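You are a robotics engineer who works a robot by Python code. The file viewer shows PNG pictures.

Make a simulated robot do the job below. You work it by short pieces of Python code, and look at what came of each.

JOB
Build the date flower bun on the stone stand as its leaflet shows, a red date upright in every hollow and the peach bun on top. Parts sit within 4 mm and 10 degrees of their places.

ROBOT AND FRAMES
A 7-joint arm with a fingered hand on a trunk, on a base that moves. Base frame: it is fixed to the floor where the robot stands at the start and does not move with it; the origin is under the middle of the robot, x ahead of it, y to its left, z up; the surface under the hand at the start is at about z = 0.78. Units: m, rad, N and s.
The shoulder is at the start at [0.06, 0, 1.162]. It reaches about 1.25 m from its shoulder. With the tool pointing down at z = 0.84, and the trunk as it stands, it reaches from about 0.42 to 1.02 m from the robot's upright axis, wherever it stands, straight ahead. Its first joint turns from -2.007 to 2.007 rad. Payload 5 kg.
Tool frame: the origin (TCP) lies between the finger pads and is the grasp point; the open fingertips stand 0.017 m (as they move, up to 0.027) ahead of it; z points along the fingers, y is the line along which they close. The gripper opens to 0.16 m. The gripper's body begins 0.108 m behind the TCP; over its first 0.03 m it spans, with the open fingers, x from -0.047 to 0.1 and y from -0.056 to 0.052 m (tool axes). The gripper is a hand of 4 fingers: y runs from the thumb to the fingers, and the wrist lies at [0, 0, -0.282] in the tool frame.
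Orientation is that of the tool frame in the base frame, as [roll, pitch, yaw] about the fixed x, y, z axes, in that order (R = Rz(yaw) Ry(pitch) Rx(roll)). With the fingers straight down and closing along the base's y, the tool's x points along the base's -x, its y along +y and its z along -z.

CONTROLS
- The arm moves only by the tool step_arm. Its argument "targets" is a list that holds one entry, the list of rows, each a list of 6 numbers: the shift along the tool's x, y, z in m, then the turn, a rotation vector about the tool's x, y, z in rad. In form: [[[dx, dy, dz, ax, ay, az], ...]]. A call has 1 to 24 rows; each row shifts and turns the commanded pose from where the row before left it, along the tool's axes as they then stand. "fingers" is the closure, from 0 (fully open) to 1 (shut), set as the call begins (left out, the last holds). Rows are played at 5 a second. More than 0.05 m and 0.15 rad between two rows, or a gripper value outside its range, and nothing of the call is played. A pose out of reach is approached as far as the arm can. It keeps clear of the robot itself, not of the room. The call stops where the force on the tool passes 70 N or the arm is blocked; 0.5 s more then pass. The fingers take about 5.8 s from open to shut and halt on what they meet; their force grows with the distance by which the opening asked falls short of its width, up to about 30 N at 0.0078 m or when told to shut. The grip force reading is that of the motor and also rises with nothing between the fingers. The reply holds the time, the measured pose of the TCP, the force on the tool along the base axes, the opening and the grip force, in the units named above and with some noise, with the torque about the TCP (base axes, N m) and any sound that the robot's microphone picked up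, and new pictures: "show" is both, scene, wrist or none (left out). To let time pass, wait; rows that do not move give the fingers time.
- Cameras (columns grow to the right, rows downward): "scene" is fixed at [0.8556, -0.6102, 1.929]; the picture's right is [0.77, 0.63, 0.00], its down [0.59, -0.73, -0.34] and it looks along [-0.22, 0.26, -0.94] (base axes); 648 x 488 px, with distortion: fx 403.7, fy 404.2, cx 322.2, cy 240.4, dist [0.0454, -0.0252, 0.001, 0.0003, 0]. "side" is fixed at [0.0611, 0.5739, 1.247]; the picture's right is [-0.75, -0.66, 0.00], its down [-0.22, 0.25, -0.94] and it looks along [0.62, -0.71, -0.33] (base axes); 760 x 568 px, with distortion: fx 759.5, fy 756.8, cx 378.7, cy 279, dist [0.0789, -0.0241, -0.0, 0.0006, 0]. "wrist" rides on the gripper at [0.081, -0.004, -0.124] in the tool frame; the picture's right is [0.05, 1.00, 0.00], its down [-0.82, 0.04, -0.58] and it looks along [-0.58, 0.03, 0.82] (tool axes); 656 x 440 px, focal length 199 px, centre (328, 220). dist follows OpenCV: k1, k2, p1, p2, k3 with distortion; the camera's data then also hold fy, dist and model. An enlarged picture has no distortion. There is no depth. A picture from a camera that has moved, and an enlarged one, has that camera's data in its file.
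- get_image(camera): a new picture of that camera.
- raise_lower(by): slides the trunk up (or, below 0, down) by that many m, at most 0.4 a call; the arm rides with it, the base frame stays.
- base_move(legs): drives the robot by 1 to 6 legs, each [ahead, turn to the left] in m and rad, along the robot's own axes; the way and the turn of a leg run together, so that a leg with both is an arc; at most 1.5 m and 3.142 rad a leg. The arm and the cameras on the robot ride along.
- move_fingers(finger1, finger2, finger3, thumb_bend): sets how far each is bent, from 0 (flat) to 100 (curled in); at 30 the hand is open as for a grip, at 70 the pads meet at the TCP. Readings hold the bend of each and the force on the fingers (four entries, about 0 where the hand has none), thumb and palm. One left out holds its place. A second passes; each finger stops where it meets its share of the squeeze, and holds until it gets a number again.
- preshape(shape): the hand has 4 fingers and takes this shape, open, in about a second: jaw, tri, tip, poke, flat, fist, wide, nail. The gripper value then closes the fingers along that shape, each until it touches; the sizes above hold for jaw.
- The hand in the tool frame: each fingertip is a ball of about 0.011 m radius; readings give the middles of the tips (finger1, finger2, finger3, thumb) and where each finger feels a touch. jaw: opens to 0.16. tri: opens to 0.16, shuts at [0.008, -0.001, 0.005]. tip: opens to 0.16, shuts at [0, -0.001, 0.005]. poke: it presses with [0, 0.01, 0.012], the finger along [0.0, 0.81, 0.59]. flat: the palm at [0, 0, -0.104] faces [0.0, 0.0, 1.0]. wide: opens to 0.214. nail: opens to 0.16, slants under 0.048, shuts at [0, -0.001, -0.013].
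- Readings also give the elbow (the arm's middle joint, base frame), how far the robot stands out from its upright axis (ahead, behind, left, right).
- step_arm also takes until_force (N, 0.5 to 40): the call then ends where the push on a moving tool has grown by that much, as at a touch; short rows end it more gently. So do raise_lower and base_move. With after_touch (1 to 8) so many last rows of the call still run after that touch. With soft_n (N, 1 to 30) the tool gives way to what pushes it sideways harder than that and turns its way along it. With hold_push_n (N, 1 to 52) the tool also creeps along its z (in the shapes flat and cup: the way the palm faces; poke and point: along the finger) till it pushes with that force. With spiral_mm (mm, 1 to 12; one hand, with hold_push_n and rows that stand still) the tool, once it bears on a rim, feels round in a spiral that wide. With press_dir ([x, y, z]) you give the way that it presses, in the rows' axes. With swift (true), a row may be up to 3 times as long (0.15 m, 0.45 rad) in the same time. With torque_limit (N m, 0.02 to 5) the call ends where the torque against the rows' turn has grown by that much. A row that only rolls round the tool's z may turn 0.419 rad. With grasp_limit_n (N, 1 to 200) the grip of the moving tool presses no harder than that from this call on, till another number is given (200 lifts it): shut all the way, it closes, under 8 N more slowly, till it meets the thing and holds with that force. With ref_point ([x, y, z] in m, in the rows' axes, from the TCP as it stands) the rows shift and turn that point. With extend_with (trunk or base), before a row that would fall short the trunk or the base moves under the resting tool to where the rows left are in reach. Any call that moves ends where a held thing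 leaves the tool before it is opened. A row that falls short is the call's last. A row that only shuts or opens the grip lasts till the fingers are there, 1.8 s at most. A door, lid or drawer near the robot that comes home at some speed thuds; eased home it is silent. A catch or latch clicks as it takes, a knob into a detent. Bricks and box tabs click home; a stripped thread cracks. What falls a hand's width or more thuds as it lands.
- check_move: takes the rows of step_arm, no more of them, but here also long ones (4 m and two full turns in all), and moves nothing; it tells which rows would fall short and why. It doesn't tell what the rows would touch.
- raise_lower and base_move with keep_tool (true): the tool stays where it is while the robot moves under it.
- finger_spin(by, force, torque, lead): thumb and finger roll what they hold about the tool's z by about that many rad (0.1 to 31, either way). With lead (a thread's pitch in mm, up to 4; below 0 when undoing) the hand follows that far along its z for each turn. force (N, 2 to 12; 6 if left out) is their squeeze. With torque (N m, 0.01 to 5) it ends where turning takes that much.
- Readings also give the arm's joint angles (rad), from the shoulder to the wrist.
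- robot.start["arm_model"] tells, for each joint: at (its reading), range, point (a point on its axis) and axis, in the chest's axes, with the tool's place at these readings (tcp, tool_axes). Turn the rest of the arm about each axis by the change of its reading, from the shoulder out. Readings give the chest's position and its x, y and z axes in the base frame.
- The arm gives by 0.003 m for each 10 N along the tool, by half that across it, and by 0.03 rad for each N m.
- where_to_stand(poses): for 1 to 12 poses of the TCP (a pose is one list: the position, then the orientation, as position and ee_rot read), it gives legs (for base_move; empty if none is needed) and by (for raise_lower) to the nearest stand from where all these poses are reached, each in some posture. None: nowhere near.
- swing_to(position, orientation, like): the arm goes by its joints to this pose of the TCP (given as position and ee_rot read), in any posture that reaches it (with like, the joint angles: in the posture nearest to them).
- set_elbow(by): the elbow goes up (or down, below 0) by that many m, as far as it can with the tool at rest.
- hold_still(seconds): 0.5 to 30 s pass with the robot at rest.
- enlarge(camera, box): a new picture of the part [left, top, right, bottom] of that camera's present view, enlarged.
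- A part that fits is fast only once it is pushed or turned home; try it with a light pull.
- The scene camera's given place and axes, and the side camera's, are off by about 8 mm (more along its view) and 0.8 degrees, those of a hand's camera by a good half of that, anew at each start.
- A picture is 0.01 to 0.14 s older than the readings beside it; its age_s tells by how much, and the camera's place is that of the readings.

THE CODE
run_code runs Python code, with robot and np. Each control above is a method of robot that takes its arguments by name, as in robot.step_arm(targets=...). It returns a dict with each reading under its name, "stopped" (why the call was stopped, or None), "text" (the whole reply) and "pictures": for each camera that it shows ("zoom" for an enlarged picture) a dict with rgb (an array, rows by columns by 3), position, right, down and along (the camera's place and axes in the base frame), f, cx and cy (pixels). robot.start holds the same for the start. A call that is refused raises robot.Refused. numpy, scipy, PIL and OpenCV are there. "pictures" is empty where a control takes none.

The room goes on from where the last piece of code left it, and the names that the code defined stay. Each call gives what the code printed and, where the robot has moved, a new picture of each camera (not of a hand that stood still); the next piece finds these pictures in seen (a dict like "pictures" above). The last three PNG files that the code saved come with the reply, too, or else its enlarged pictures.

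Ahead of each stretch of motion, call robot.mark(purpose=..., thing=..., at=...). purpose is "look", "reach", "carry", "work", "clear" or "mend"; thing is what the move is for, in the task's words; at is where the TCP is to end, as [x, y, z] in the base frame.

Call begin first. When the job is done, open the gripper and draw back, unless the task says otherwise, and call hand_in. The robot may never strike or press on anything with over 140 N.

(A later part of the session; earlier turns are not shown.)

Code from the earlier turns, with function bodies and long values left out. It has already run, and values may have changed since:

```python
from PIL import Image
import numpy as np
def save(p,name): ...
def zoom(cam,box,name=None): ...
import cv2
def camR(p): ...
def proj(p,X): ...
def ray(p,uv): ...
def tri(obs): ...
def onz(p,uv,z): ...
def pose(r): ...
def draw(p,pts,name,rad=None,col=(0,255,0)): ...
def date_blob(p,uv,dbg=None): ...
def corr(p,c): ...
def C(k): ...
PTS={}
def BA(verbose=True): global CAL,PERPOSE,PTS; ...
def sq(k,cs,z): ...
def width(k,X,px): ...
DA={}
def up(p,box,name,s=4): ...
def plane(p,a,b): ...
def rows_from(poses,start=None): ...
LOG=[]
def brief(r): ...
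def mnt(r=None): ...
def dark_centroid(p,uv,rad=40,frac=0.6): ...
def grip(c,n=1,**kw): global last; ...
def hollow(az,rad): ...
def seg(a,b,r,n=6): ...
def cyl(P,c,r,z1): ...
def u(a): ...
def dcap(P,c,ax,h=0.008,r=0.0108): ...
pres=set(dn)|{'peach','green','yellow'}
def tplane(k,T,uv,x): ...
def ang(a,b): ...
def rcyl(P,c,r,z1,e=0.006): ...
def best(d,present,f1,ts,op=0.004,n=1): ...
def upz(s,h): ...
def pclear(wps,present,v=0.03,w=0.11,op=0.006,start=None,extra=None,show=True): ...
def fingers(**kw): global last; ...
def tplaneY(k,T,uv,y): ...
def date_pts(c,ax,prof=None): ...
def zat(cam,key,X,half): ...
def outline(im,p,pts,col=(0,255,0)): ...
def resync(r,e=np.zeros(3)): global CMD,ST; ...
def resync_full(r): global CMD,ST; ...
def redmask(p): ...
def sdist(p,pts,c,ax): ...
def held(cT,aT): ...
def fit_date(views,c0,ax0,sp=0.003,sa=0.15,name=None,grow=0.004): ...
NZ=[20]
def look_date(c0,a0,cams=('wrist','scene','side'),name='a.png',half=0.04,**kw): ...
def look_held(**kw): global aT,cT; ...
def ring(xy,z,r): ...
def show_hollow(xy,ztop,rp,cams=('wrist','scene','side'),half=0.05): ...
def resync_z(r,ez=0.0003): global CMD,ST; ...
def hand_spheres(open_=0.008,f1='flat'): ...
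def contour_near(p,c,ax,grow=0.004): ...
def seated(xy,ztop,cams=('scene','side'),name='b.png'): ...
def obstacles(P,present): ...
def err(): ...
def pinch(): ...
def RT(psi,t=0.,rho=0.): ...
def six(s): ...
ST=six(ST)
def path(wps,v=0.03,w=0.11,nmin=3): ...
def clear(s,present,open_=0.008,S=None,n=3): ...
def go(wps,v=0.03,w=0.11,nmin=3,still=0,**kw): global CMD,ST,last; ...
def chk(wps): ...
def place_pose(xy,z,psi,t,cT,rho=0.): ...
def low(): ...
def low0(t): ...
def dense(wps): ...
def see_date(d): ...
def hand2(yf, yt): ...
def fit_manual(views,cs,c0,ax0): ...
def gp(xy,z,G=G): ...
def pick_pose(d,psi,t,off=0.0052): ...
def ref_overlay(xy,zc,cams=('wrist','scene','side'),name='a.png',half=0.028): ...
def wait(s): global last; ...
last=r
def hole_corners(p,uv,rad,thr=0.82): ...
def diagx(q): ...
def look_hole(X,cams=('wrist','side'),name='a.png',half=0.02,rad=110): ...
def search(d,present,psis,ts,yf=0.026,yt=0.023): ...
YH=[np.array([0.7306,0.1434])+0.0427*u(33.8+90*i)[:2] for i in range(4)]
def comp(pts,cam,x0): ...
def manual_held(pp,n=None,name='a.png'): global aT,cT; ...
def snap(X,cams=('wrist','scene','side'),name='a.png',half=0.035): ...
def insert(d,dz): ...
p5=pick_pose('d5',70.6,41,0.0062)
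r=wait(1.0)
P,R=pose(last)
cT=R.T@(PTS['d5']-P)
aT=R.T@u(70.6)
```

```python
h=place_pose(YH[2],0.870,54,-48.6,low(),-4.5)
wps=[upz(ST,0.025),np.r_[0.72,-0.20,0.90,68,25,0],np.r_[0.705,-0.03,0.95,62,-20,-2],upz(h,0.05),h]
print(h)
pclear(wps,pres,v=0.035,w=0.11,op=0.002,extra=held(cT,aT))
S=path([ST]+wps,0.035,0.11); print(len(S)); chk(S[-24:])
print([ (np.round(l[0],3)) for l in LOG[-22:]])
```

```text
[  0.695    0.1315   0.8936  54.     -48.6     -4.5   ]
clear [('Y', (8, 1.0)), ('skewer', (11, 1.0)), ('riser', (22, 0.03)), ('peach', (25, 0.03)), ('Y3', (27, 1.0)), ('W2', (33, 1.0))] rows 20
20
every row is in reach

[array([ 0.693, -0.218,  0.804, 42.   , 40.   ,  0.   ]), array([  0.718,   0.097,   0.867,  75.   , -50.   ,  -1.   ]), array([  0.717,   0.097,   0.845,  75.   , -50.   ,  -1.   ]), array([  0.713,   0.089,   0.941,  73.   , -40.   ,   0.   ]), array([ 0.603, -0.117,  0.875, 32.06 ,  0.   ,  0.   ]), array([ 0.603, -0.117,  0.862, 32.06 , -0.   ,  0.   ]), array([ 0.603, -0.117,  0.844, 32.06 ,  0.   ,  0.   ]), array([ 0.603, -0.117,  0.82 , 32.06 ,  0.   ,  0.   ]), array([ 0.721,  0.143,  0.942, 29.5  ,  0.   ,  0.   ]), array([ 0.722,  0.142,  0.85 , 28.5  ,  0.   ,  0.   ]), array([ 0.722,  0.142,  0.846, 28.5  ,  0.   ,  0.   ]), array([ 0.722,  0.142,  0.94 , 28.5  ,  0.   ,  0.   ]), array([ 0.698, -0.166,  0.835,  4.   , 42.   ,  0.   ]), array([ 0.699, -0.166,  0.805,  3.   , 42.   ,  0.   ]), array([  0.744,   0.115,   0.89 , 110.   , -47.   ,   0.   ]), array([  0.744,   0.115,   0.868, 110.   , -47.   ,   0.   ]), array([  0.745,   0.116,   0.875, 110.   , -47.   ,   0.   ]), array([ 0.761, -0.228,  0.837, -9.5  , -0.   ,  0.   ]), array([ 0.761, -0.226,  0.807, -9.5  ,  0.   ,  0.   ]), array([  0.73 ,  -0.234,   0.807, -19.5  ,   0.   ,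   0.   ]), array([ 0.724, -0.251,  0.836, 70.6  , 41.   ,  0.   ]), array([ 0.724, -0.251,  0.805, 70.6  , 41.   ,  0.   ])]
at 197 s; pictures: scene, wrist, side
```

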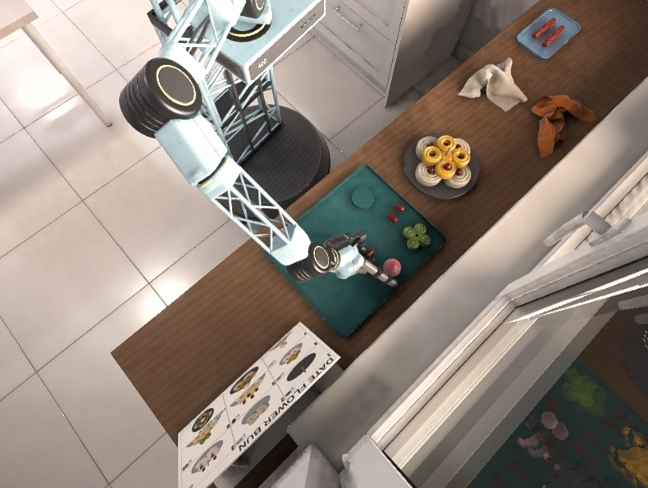

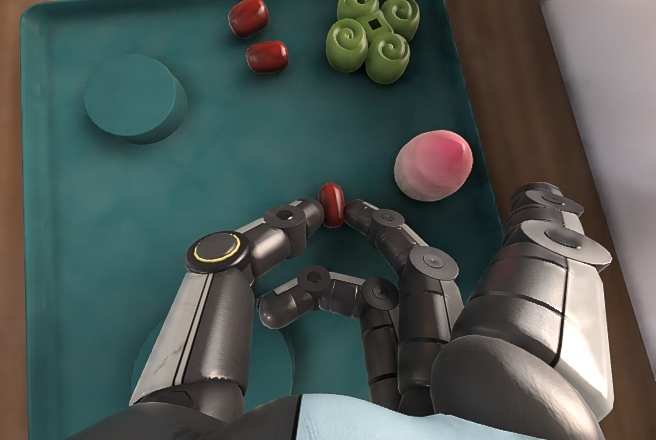

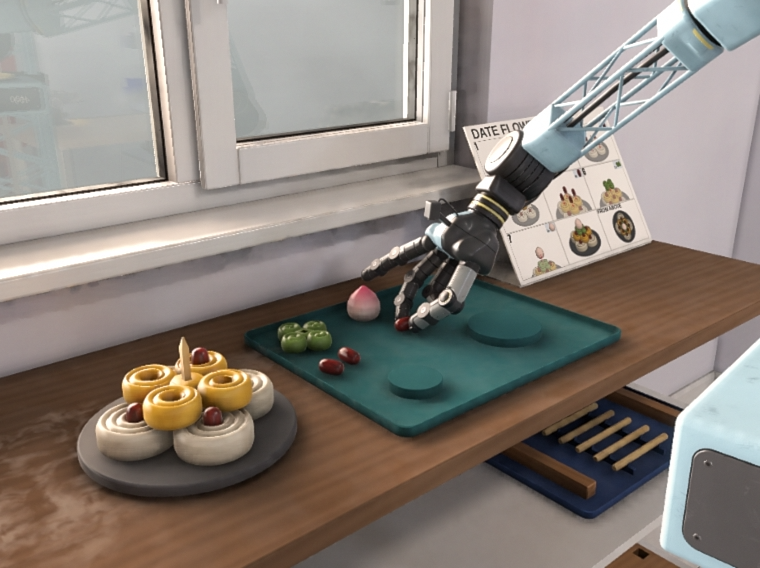

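```python
robot.mark(purpose='carry',thing='red date',at=[float(x) for x in upz(h,-0.017)[:3]])
r=go(wps,v=0.03,w=0.10)
P,R=pose(r); print(r['fingertips'],P+R@cT, YH[2]); snap(P+R@cT)
```

```text
stop None t 201.3 pos [0.6949, 0.1306, 0.894] err [-0.1 -0.9  0.4] rerr [-0.24  0.    0.19]
  F [0.3, -0.4, -0.3] T [-0.01, -0.05, 0.04] gap 0.126 grip 4.3 ff [0.1, 4.4, 0.0, 0.0, 4.0, 0.0] q [-0.346, 1.047, 0.08, 1.312, -0.51, 1.559, 1.293]
[[0.0303, 0.1252, -0.0153], [0.0005, 0.0246, 0.0091], [-0.0293, -0.0253, -0.0537], [0.0, -0.0123, 0.004]] [0.6954 0.1183 0.8824] [0.6951 0.1196]
at 201 s; pictures: scene, wrist, side, a.png
```

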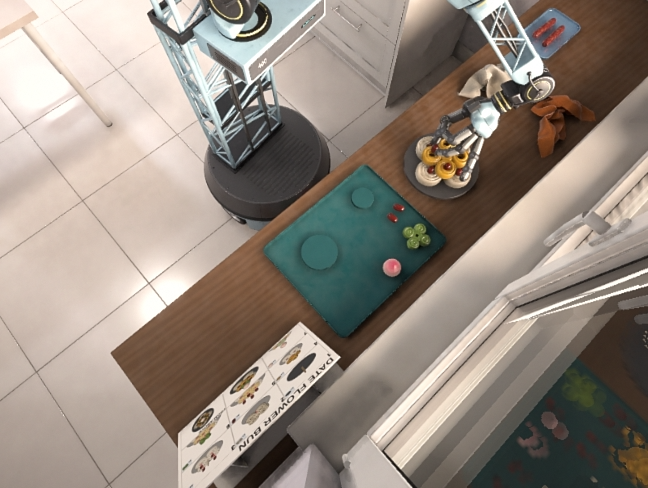

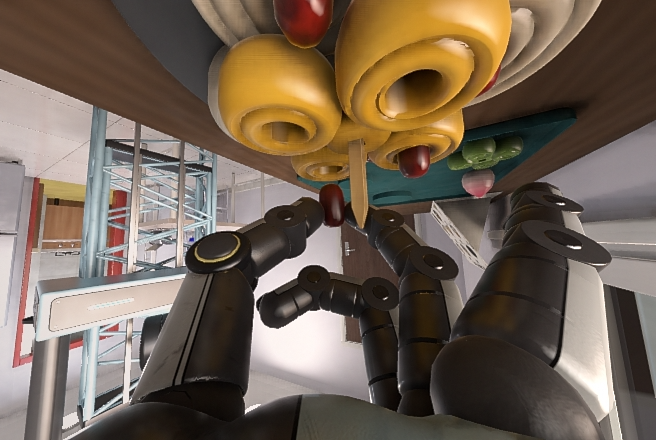

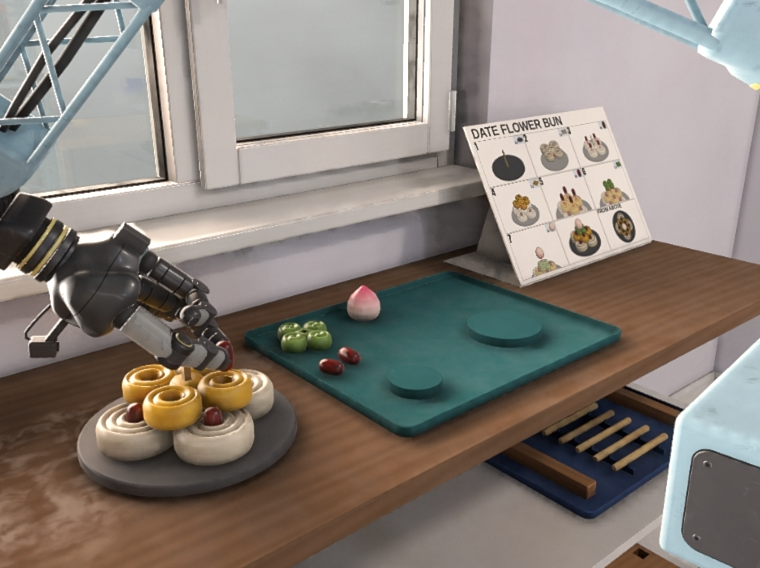

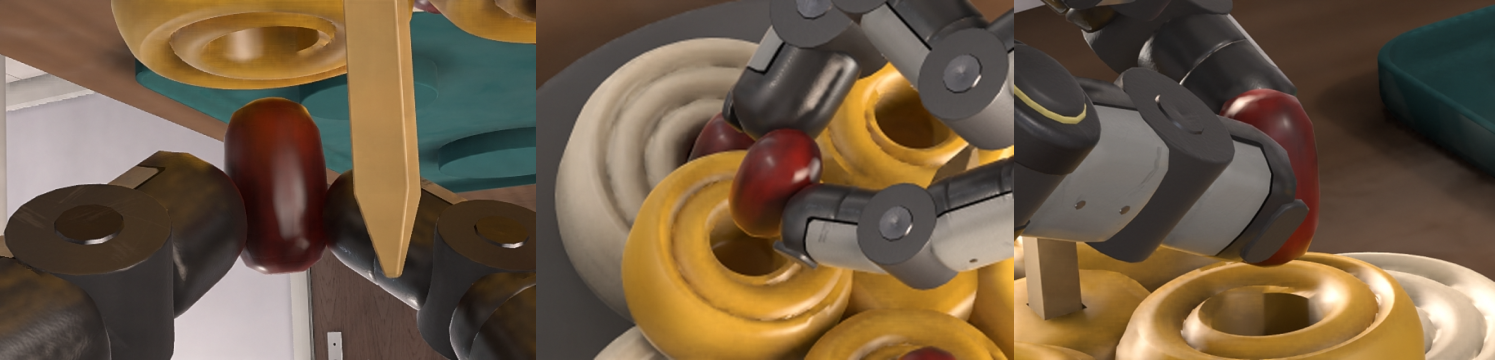

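```python
c,a=manual_held([('wrist',0,[(270,99),(243,107),(228,128),(225,155),(300,104),(317,125),(323,155),(327,200),(322,250),(305,270),(275,273),(252,268)]),
 ('scene',536,[(785,129),(762,136),(745,157),(733,185),(732,210),(745,230),(765,236),(808,137),(820,155),(821,178)]),
 ('side',1014,[(1240,94),(1265,90),(1295,100),(1312,125),(1317,160),(1319,200),(1315,235),(1302,257),(1280,266)])])
print(YH[2])
```

```text
cost 9.26938032749088
date [0.695  0.1166 0.8833] [-0.0254  0.0367 -0.999 ] tool [0.0011 0.0073 0.016 ] [ 0.7565 -0.1227  0.6424] low [0.6947 0.117  0.8733]
[0.6951 0.1196]
at 201 s; pictures: a.png
```

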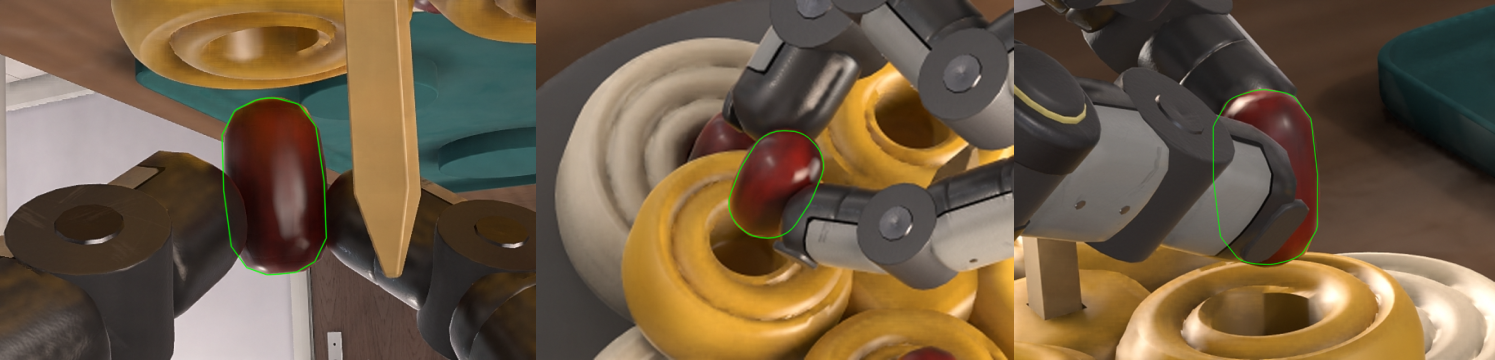

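```python
def hole_overlay(xy,z=0.8555,rr=(0.0115,0.0175),n=None,name='a.png'):
    n=n or NZ[0]; ims=[]
    for cam in ('wr','sc','si'):
        p=C(cam+str(n)); im=p['rgb'].copy()
        for r_ in rr:
            for az in range(0,360,10):
                q=proj(p,np.r_[xy,z]+r_*u(az)); cv2.circle(im,(int(round(q[0])),int(round(q[1]))),1,(0,255,255),-1)
        ims.append(im if im.shape[0]==440 else cv2.resize(im,(int(im.shape[1]*440/im.shape[0]),440),interpolation=cv2.INTER_AREA))
    Image.fromarray(np.hstack(ims)).save(name)
hole_overlay(YH[2])
```

```text
Traceback (most recent call last):
  File "code119", line 10, in <module>
    hole_overlay(YH[2])
    ~~~~~~~~~~~~^^^^^^^
  File "code119", line 7, in hole_overlay
    q=proj(p,np.r_[xy,z]+r_*u(az)); cv2.circle(im,(int(round(q[0])),int(round(q[1]))),1,(0,255,255),-1)
                                                       ~~~~~^^^^^^
TypeError: type numpy.ndarray doesn't define __round__ method
at 201 s; pictures: none, as the robot has not moved
```

```python
def hole_overlay(xy,z=0.8555,rr=(0.0125,),n=None,name='a.png'):
    n=n or NZ[0]; ims=[]
    for cam in ('wr','sc','si'):
        p=C(cam+str(n)); im=p['rgb'].copy()
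        for r_ in rr:
            for az in range(0,360,10):
                q=np.ravel(proj(p,np.r_[xy,z]+r_*u(az))); cv2.circle(im,(int(round(q[0])),int(round(q[1]))),2,(0,255,255),-1)
        ims.append(im if im.shape[0]==440 else cv2.resize(im,(int(im.shape[1]*440/im.shape[0]),440),interpolation=cv2.INTER_AREA))
    Image.fromarray(np.hstack(ims)).save(name)
hole_overlay(YH[2])
```

```text
at 201 s; pictures: a.png
```

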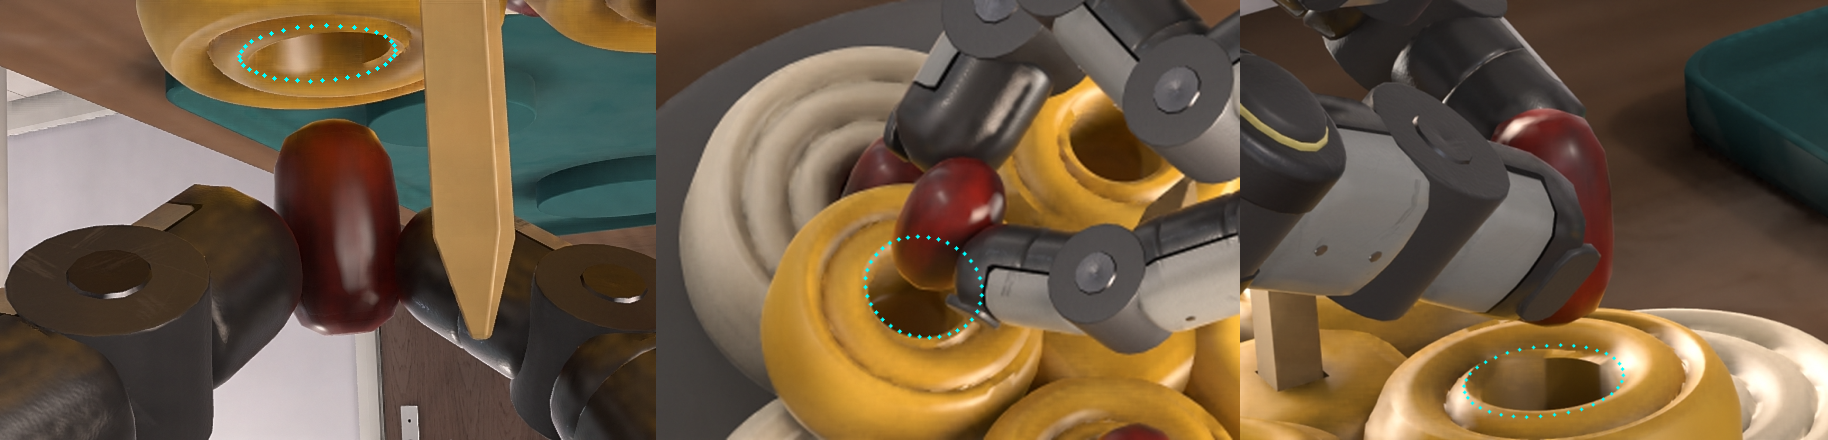

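```python
d=[0.0002,0.0024]
print(clear(ST+np.r_[d,-0.017,0,0,0],pres,S=hand2(0.0246,0.0123),n=4))
insert(d,0.0165)
```

```text
[('Y', 4), ('skewer', 9), ('Y3', 11), ('W2', 20)]
stop None t 203.0 pos [0.6954, 0.1319, 0.8761] err [ 0.2 -2.  -1. ] rerr [-0.13 -0.04  0.21]
  F [-0.5, -0.8, -0.3] T [-0.01, 0.01, -0.01] gap 0.126 grip 4.7 ff [0.0, 4.5, 0.0, 0.0, 4.1, 0.0] q [-0.351, 1.072, 0.079, 1.304, -0.508, 1.543, 1.3]
[[0.0303, 0.1252, -0.0153], [0.0005, 0.0246, 0.0091], [-0.0293, -0.0253, -0.0537], [0.0, -0.0123, 0.004]] [2.0, 62.0, 100.0, 70.0] [None, [-0.0021, 0.018, 0.0089], None, [-0.0016, -0.0024, 0.009]]
date centre [0.6955 0.1179 0.8654]
at 203 s; pictures: scene, wrist, side, a.png
```

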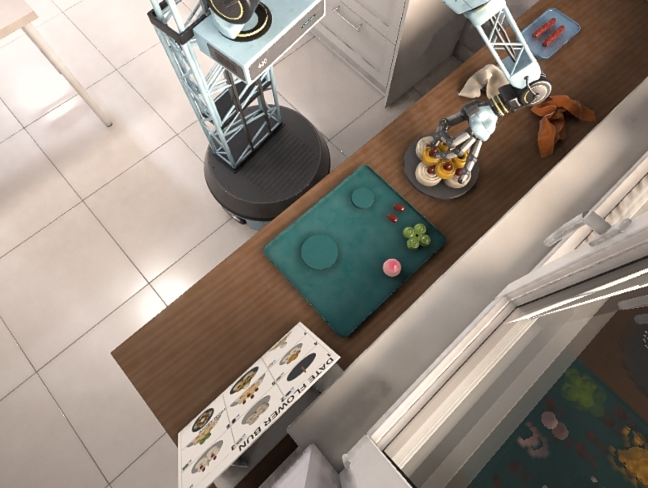

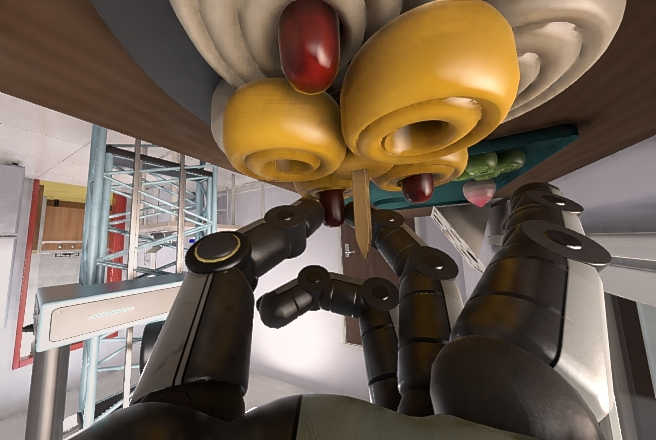

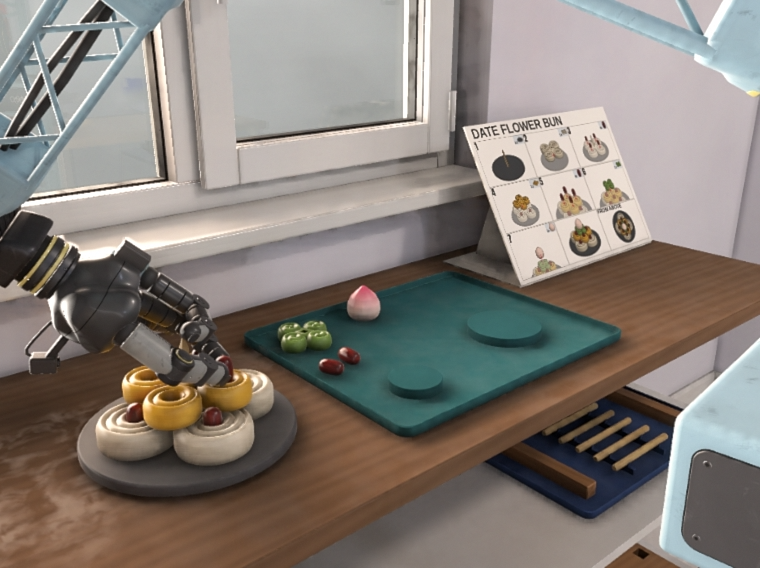

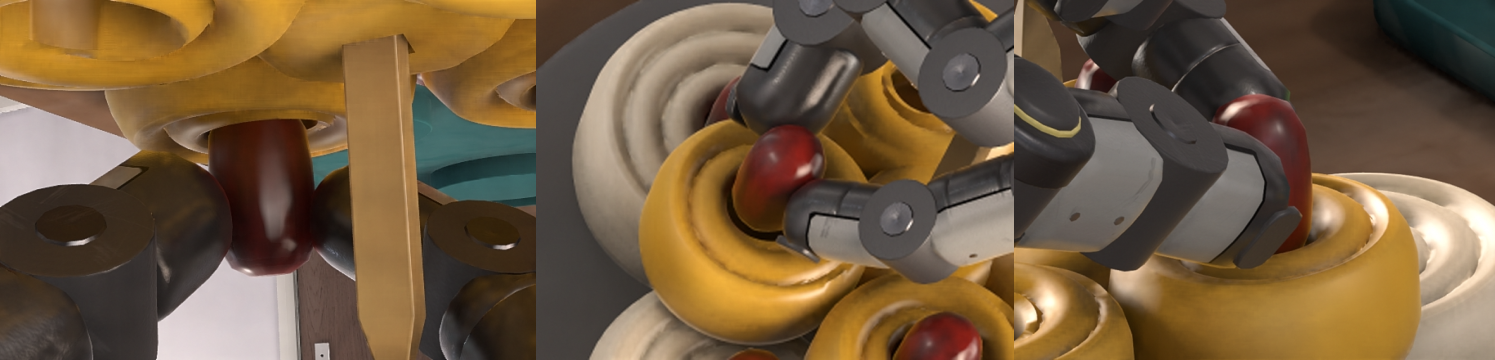

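```python
r=go([ST+np.r_[-0.0002,0.0013,-0.0006,0,0,0]],v=0.004,nmin=2,until_force=2.0)
if r['stopped']: resync_z(r,-0.001)
P,R=pose(r); print(P+R@cT, r['fingertips'])
robot.mark(purpose='clear',thing='red date',at=[float(x) for x in upz(ST,0.045)[:3]])
r=fingers(finger2=59.5,thumb_bend=63)
ref_overlay(YH[2],0.8535)
```

```text
stop None t 203.8 pos [0.6951, 0.1338, 0.8761] err [ 0.1 -1.4 -0.4] rerr [-0.18 -0.1   0.18]
  F [0.5, -0.2, -0.5] T [0.01, -0.04, 0.0] gap 0.126 grip 3.9 ff [0.0, 4.3, 0.1, 0.1, 3.9, 0.0] q [-0.353, 1.073, 0.079, 1.3, -0.508, 1.545, 1.302]
[0.6952 0.1198 0.8654] [[0.0303, 0.1252, -0.0153], [0.0005, 0.0246, 0.0091], [-0.0293, -0.0253, -0.0537], [-0.0001, -0.0111, 0.0039]]
stop None t 205.1 pos [0.6953, 0.1342, 0.8758] err [ 0.3 -1.  -0.7] rerr [-0.13 -0.04  0.21]
  F [-0.1, -0.4, -0.4] T [0.01, -0.01, 0.01] gap 0.139 grip 0.0 ff [0.0, 0.1, 0.1, 0.1, 0.1, 0.1] q [-0.353, 1.075, 0.079, 1.299, -0.508, 1.546, 1.3]
  tips [[0.0303, 0.1252, -0.0153], [0.0007, 0.033, 0.0064], [-0.0293, -0.0253, -0.0537], [-0.0007, -0.0253, 0.0044]] [2.0, 59.0, 100.0, 63.0]
at 205 s; pictures: scene, wrist, side, a.png
```

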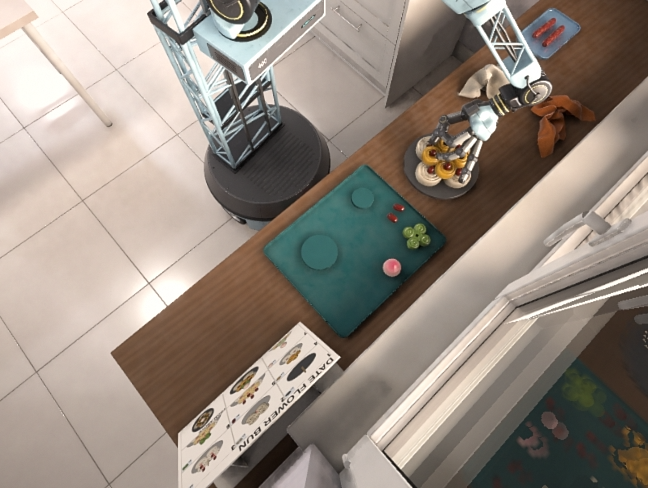

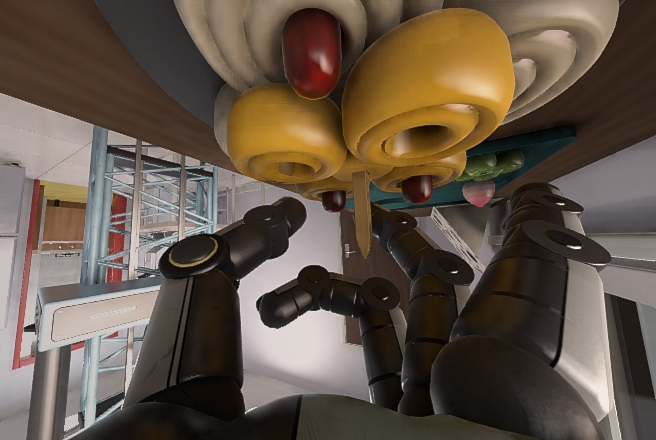

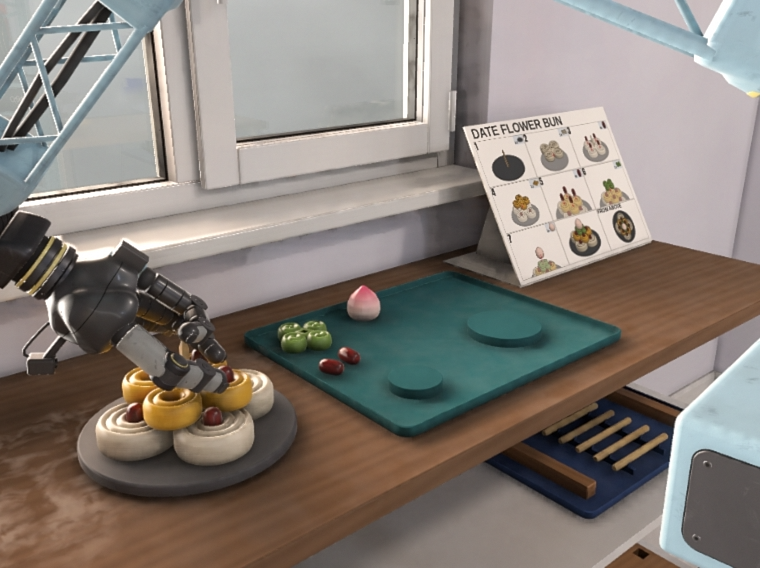

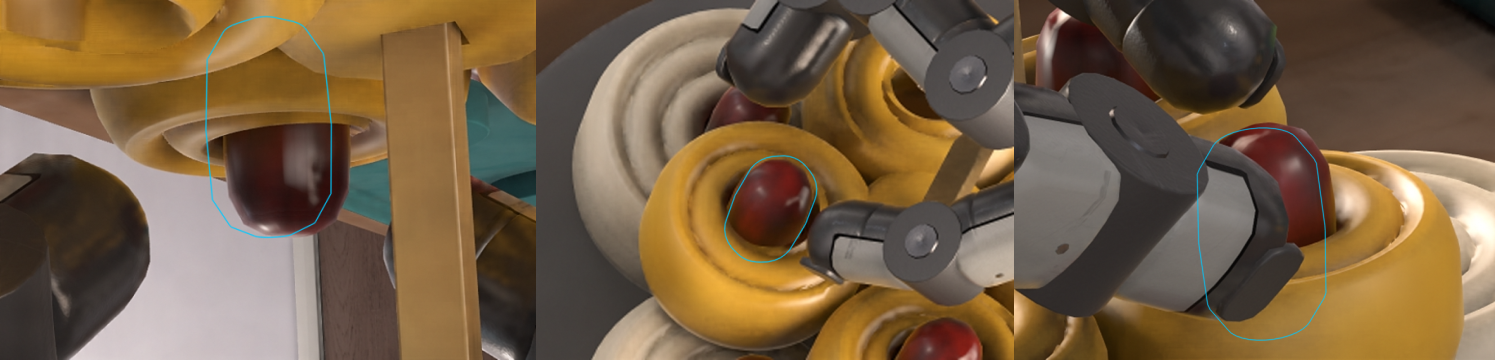

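```python
pres.add('Y2')
for d in ('d2','d1'):
    c,a=look_date(PTS[d],u(DA[d]),cams=('scene','side'),name=d+'.png'); print(d,c,c-PTS[d],np.degrees(np.arctan2(a[1],a[0])),DA[d])
for psi in (164,167,170,173.5):
  for t in (25,28,31,35):
    s=pick_pose('d2',psi,t,0.0065); print(psi,t,s[:3],clear(s,pres-{'d2'},S=hand2(0.025,0.025),n=4))
```

```text
view offsets [-0. -0. -0.  0.]
d2 [ 0.7196 -0.1069  0.7959] [ 0.0003 -0.     -0.0001] -4.986251954348438 -6.5
view offsets [ 0.1 -0.1  0.   0. ]
d1 [ 0.714  -0.0669  0.7958] [ 0.0003  0.     -0.0001] 18.734993140255526 19.6
164 25 [ 0.7268 -0.1117  0.8072] [('d1', 3), ('green', 7), ('W', 22), ('stand', 26)]
164 28 [ 0.7271 -0.1117  0.807 ] [('d1', 3), ('green', 5), ('W', 23), ('stand', 27)]
164 31 [ 0.7273 -0.1118  0.8067] [('green', 2), ('d1', 3), ('W', 24), ('rim', 27)]
164 35 [ 0.7276 -0.1119  0.8063] [('green', -1), ('d1', 3), ('W', 25), ('rim', 27)]
167 25 [ 0.7271 -0.1112  0.8072] [('d1', 2), ('green', 7), ('W', 19), ('stand', 25)]
167 28 [ 0.7273 -0.1113  0.807 ] [('d1', 2), ('green', 4), ('W', 20), ('stand', 26)]
167 31 [ 0.7275 -0.1114  0.8067] [('green', 1), ('d1', 2), ('W', 21), ('rim', 27)]
167 35 [ 0.7278 -0.1114  0.8063] [('green', -2), ('d1', 2), ('W', 22), ('rim', 26)]
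170 25 [ 0.7273 -0.1108  0.8072] [('d1', 1), ('green', 6), ('W', 18), ('stand', 25)]
170 28 [ 0.7275 -0.1109  0.807 ] [('d1', 1), ('green', 4), ('W', 18), ('rim', 26)]
170 31 [ 0.7278 -0.1109  0.8067] [('d1', 1), ('green', 1), ('W', 19), ('rim', 26)]
170 35 [ 0.7281 -0.111   0.8063] [('green', -3), ('d1', 1), ('W', 20), ('rim', 25)]
173.5 25 [ 0.7275 -0.1103  0.8072] [('d1', 0), ('green', 6), ('W', 17), ('stand', 25)]
173.5 28 [ 0.7278 -0.1104  0.807 ] [('d1', 0), ('green', 3), ('W', 17), ('rim', 26)]
173.5 31 [ 0.728  -0.1104  0.8067] [('d1', 0), ('green', 1), ('W', 18), ('rim', 25)]
173.5 35 [ 0.7283 -0.1104  0.8063] [('green', -3), ('d1', 0), ('W', 18), ('rim', 24)]
at 205 s; pictures: d2.png, d1.png
```

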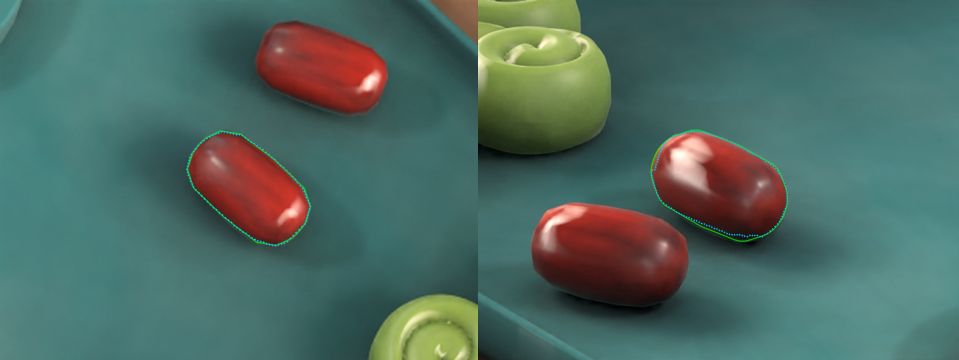

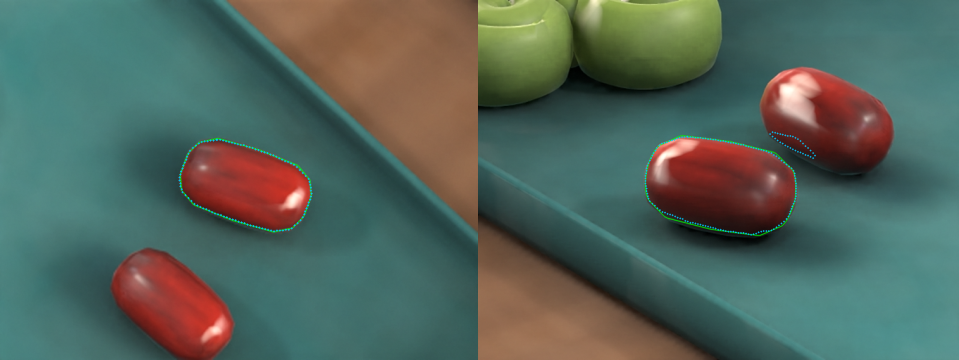

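```python
PTS['d2']=np.array([0.7194,-0.1069,0.796]); DA['d2']=-5.7
p2=pick_pose('d2',167,27,0.0065)
wps=[upz(ST,0.045),np.r_[0.70,0.07,0.955,75,-30,-2],np.r_[0.72,-0.06,0.93,145,15,0],upz(p2,0.065),upz(p2,0.022)]
pclear(wps,pres,v=0.03,w=0.12,op=0.008)
S=path([ST]+wps,0.03,0.12); print(len(S)); chk(S[-24:])
print(robot.start['arm_model'])
```

```text
clear [('Y2', (4, 0.02)), ('Y', (10, 0.02)), ('skewer', (11, 0.02)), ('Y3', (13, 0.02)), ('d1', (13, 1.0)), ('d2', (15, 1.0))] rows 26
26
every row is in reach

{'at': [0.78295, 0.28065, 0.34662, 1.93522, -0.11694, 0.94475, -1.9511], 'range': [[-1.95477, 1.95477], [-0.31416, 2.70526], [-2.56563, 2.56563], [0.03491, 2.56563], [-2.86234, 2.86234], [-2.00713, 2.00713], [-3.00197, 3.00197]], 'point': [[0.0599, 0.0, -0.0999], [0.0599, 0.0, 0.0001], [0.0893, -0.0292, 0.144], [0.196, -0.1146, 0.4685], [0.3284, -0.173, 0.4169], [0.5642, -0.2673, 0.2333], [0.5642, -0.2674, 0.1633]], 'axis': [[0.0001, 0.0, -1.0], [0.7054, 0.7088, 0.0], [0.1963, -0.1954, 0.9609], [0.4321, 0.8969, 0.0941], [0.7525, -0.301, -0.5858], [0.3712, 0.9286, -0.0004], [-0.0001, -0.0004, -1.0]], 'slides': [False, False, False, False, False, False, False], 'tcp': [0.5642, -0.2674, -0.0484], 'tool_axes': [[-1.0, -0.0001, 0.0001], [-0.0001, 1.0, -0.0004], [-0.0001, -0.0004, -1.0]]}
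at 205 s; pictures: scene, wrist, side
```

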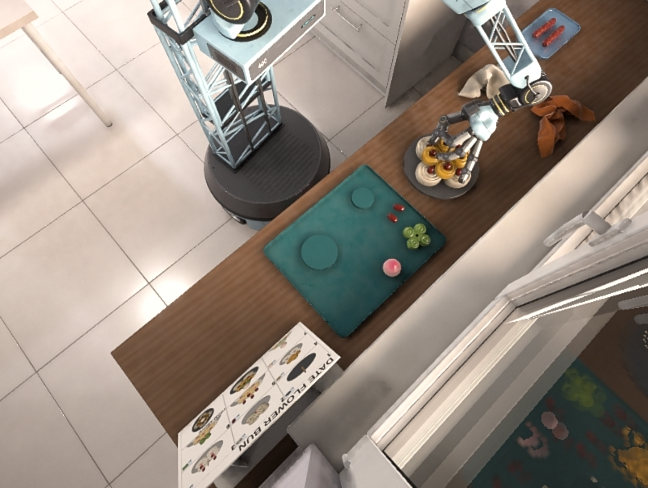

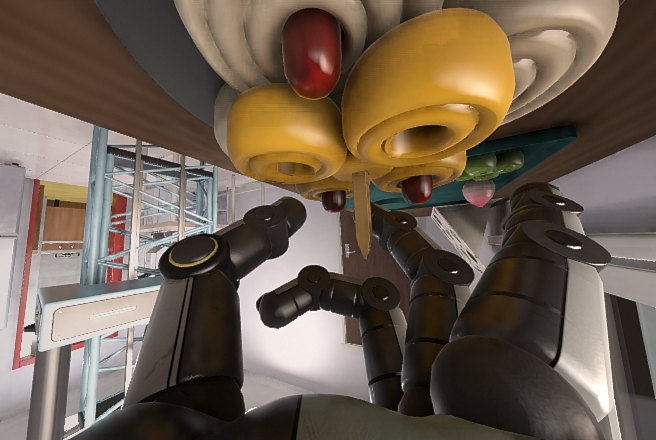

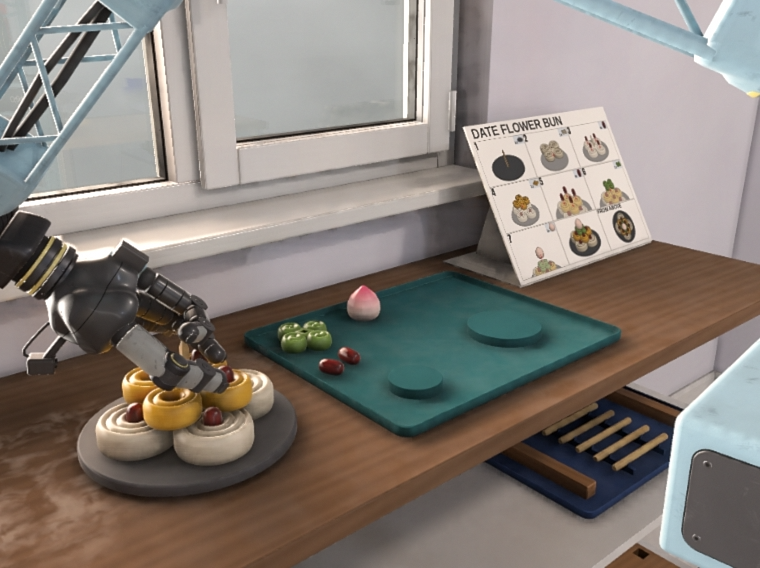

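```python
r=go(wps[:2],v=0.022,w=0.11)
if not r['stopped']:
    robot.mark(purpose='reach',thing='red date',at=[float(x) for x in p2[:3]])
    r=go(wps[2:],v=0.03,w=0.12)
    r=fingers(finger2=63.3,thumb_bend=64.5)
    c,a=see_date('d2'); P,R=pose(last); print('date in tool if lowered', R.T@(c-(P-[0,0,0.022])))
```

```text
stop None t 207.3 pos [0.7005, 0.0696, 0.9546] err [ 0.5 -0.4 -0.4] rerr [-0.06  0.16 -0.36]
  F [-0.1, 0.5, 0.1] T [-0.04, 0.03, -0.05] gap 0.14 grip 0.1 ff [0.0, 0.0, 0.1, 0.0, 0.0, 0.0] q [-0.178, 0.723, 0.171, 1.693, -0.632, 1.121, 0.991]
stop None t 211.8 pos [0.727, -0.111, 0.8288] err [-0.4  0.3 -0.3] rerr [ 0.05  0.09 -0.06]
  F [-1.0, -0.2, -0.3] T [-0.05, 0.01, 0.04] gap 0.14 grip 0.1 ff [0.1, 0.0, 0.1, 0.0, 0.1, 0.0] q [0.578, 1.171, 0.71, 1.333, -0.588, 1.36, -1.122]
stop None t 212.9 pos [0.7271, -0.1109, 0.8291] err [-0.3  0.4  0. ] rerr [ 0.23 -0.07 -0.16]
  F [-0.1, 0.3, 0.3] T [0.0, -0.01, 0.01] gap 0.1391 grip 0.1 ff [0.0, 0.0, 0.1, 0.1, 0.0, 0.1] q [0.578, 1.169, 0.71, 1.335, -0.588, 1.358, -1.122]
  tips [[0.0303, 0.1252, -0.0153], [0.0004, 0.0252, 0.006], [-0.0293, -0.0253, -0.0537], [0.0005, -0.0248, 0.0042]] [2.0, 63.0, 100.0, 63.0]
view offsets [-0.9  0.4  0.1 -0.7 -0.3  0.5]
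d2 [ 0.0005 -0.0009 -0.    ] -5.454203254246572
date in tool if lowered [0.0019 0.0013 0.0134]
at 213 s; pictures: scene, wrist, side, a.png
```

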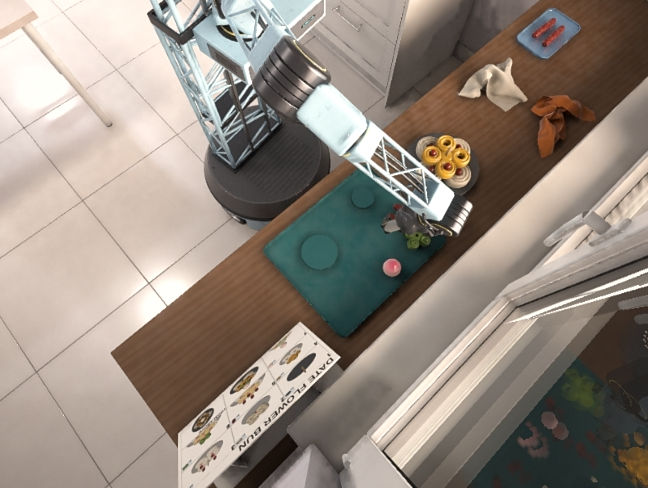

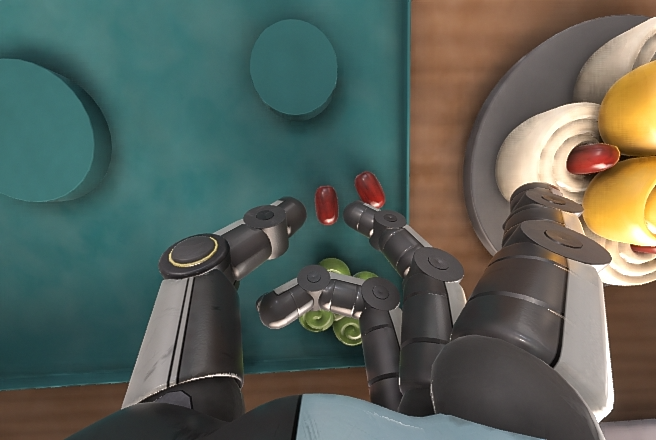

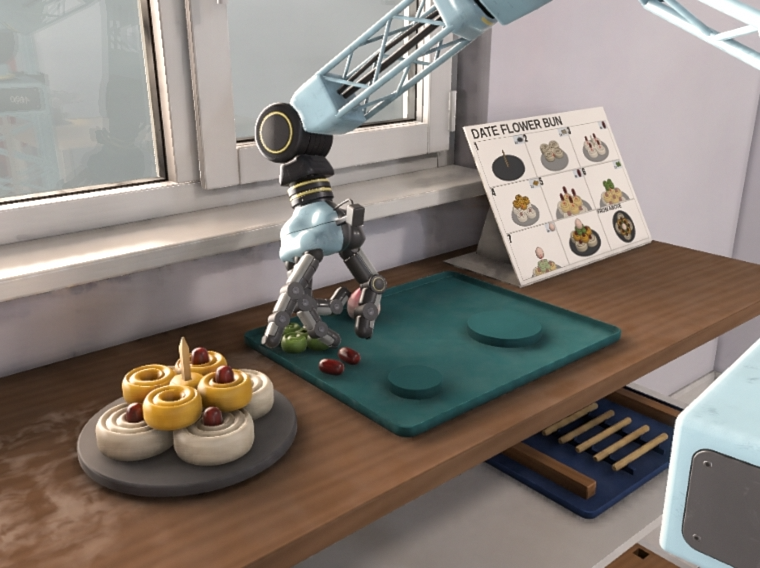

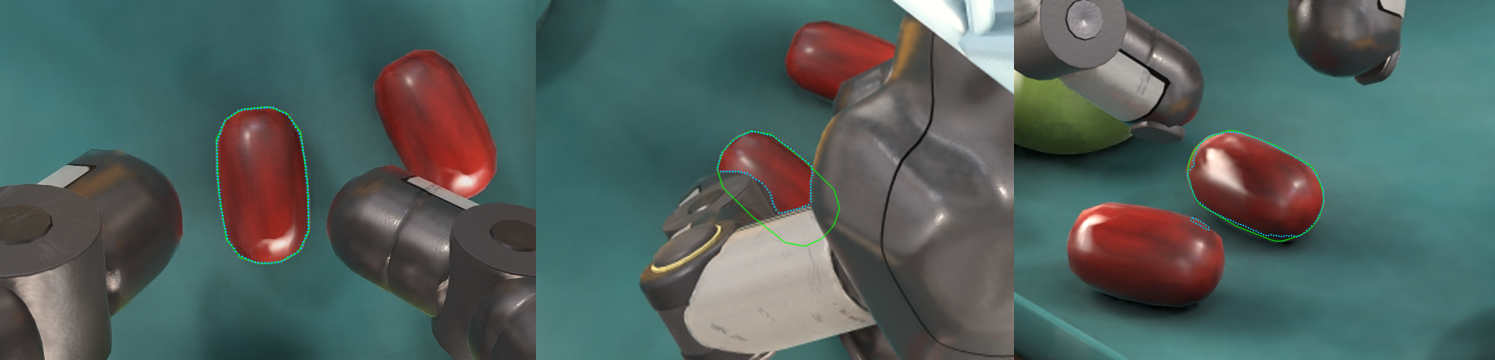

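```python
p2=p2+np.r_[-0.0003,-0.0019,-0.0002,0,0,0]
r=go([upz(p2,0.014),p2],v=0.005,until_force=2.2)
if r['stopped']: resync_z(r,0.0)
P,R=pose(r); print(R.T@(c-P), r['fingertips'],r.get('touch'))
snap(PTS['d2']+[0.005,0.01,0],half=0.045)
```

```text
stop None t 214.8 pos [0.7276, -0.1121, 0.8075] err [0.5 1.1 0.6] rerr [ 0.05  0.09 -0.11]
  F [0.6, -0.5, -0.2] T [0.03, 0.01, 0.02] gap 0.1391 grip 0.1 ff [0.0, 0.0, 0.1, 0.0, 0.0, 0.0] q [0.571, 1.199, 0.696, 1.323, -0.597, 1.339, -1.127]
[0.0023 0.0025 0.0141] [[0.0303, 0.1252, -0.0153], [0.0006, 0.023, 0.0062], [-0.0293, -0.0253, -0.0537], [0.0005, -0.0248, 0.0042]] None
at 215 s; pictures: scene, wrist, side, a.png
```

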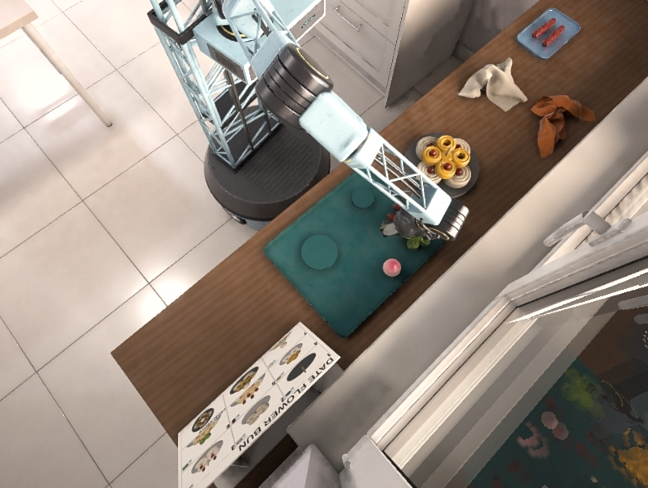

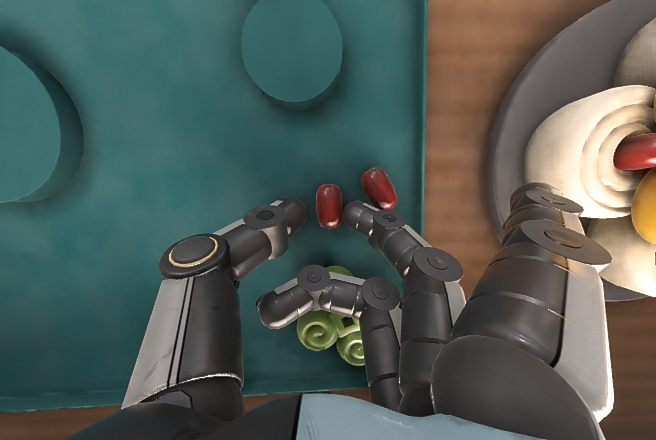

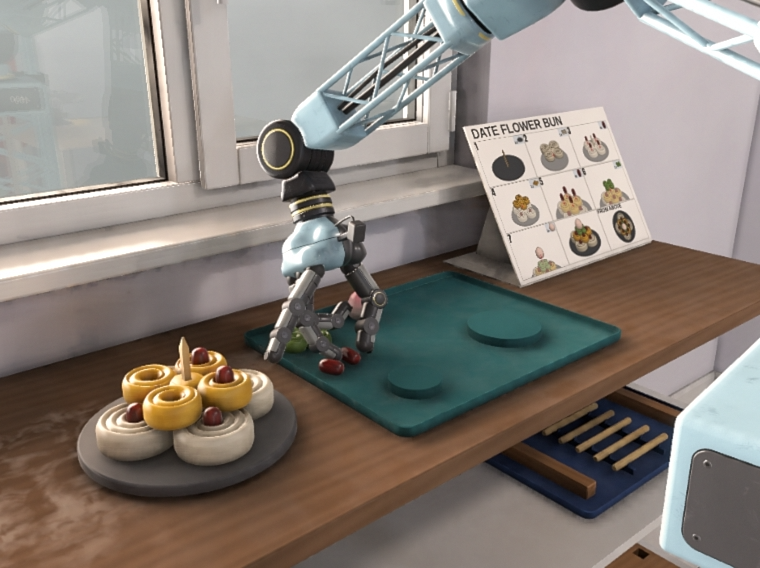

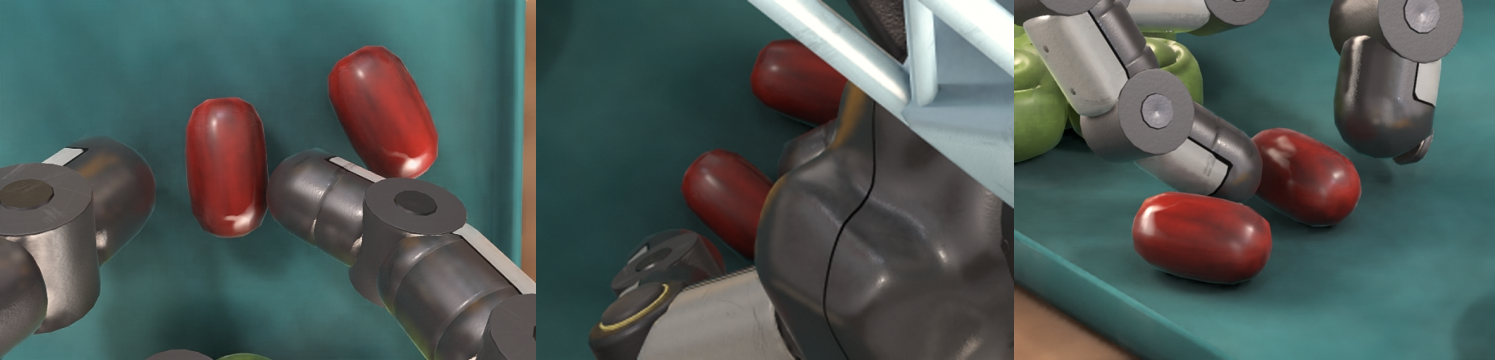

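```python
r=fingers(finger2=68,thumb_bend=70)
r=wait(1.0)
print(r['fingertips'],r['bend'],r['finger forces'],r.get('touch'))
P,R=pose(last); cT=np.array([0.0023,0.005,0.0141]); aT=R.T@u(172)
c,a=look_held()
```

```text
stop None t 216.1 pos [0.7275, -0.1122, 0.808] err [0.4 1.  1.1] rerr [ 0.08 -0.03 -0.14]
  F [-0.5, -0.9, 0.8] T [-0.02, -0.01, -0.01] gap 0.1298 grip 4.5 ff [0.0, 4.3, 0.0, 0.0, 4.9, 0.1] q [0.571, 1.197, 0.696, 1.323, -0.597, 1.339, -1.127]
  tips [[0.0303, 0.1252, -0.0153], [-0.0003, 0.0211, 0.0078], [-0.0293, -0.0253, -0.0537], [-0.0004, -0.0148, 0.005]] [2.0, 64.0, 100.0, 70.0]
stop None t 217.1 pos [0.7275, -0.1121, 0.8079] err [0.4 1.1 1. ] rerr [ 0.08 -0.03 -0.14]
  F [0.3, -0.4, 0.1] T [-0.04, -0.01, 0.01] gap 0.1264 grip 5.4 ff [0.0, 5.7, 0.0, 0.0, 5.6, 0.0] q [0.571, 1.197, 0.696, 1.323, -0.597, 1.339, -1.127]
  tips [[0.0303, 0.1252, -0.0153], [0.0, 0.0231, 0.008], [-0.0293, -0.0253, -0.0537], [-0.0001, -0.0118, 0.0048]] [2.0, 63.0, 100.0, 70.0] [None, [-0.0012, 0.0163, 0.0091], None, [-0.0003, -0.0032, 0.0084]]
[[0.0303, 0.1252, -0.0153], [0.0, 0.0231, 0.008], [-0.0293, -0.0253, -0.0537], [-0.0001, -0.0118, 0.0048]] [2.0, 63.0, 100.0, 70.0] [0.0, 5.7, 0.0, 0.0, 5.6, 0.0] [None, [-0.0012, 0.0163, 0.0091], None, [-0.0003, -0.0032, 0.0084]]
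view offsets [ 0.2 -0.5  0.   0.5 -0.  -0.2]
date [ 0.72   -0.1057  0.7964] [-0.9988  0.0426  0.0257] in tool [0.0026 0.0045 0.0142] [ 0.8871 -0.1855  0.4226] lower end [ 0.706  -0.1051  0.7968]
at 217 s; pictures: scene, wrist, side, a.png
```

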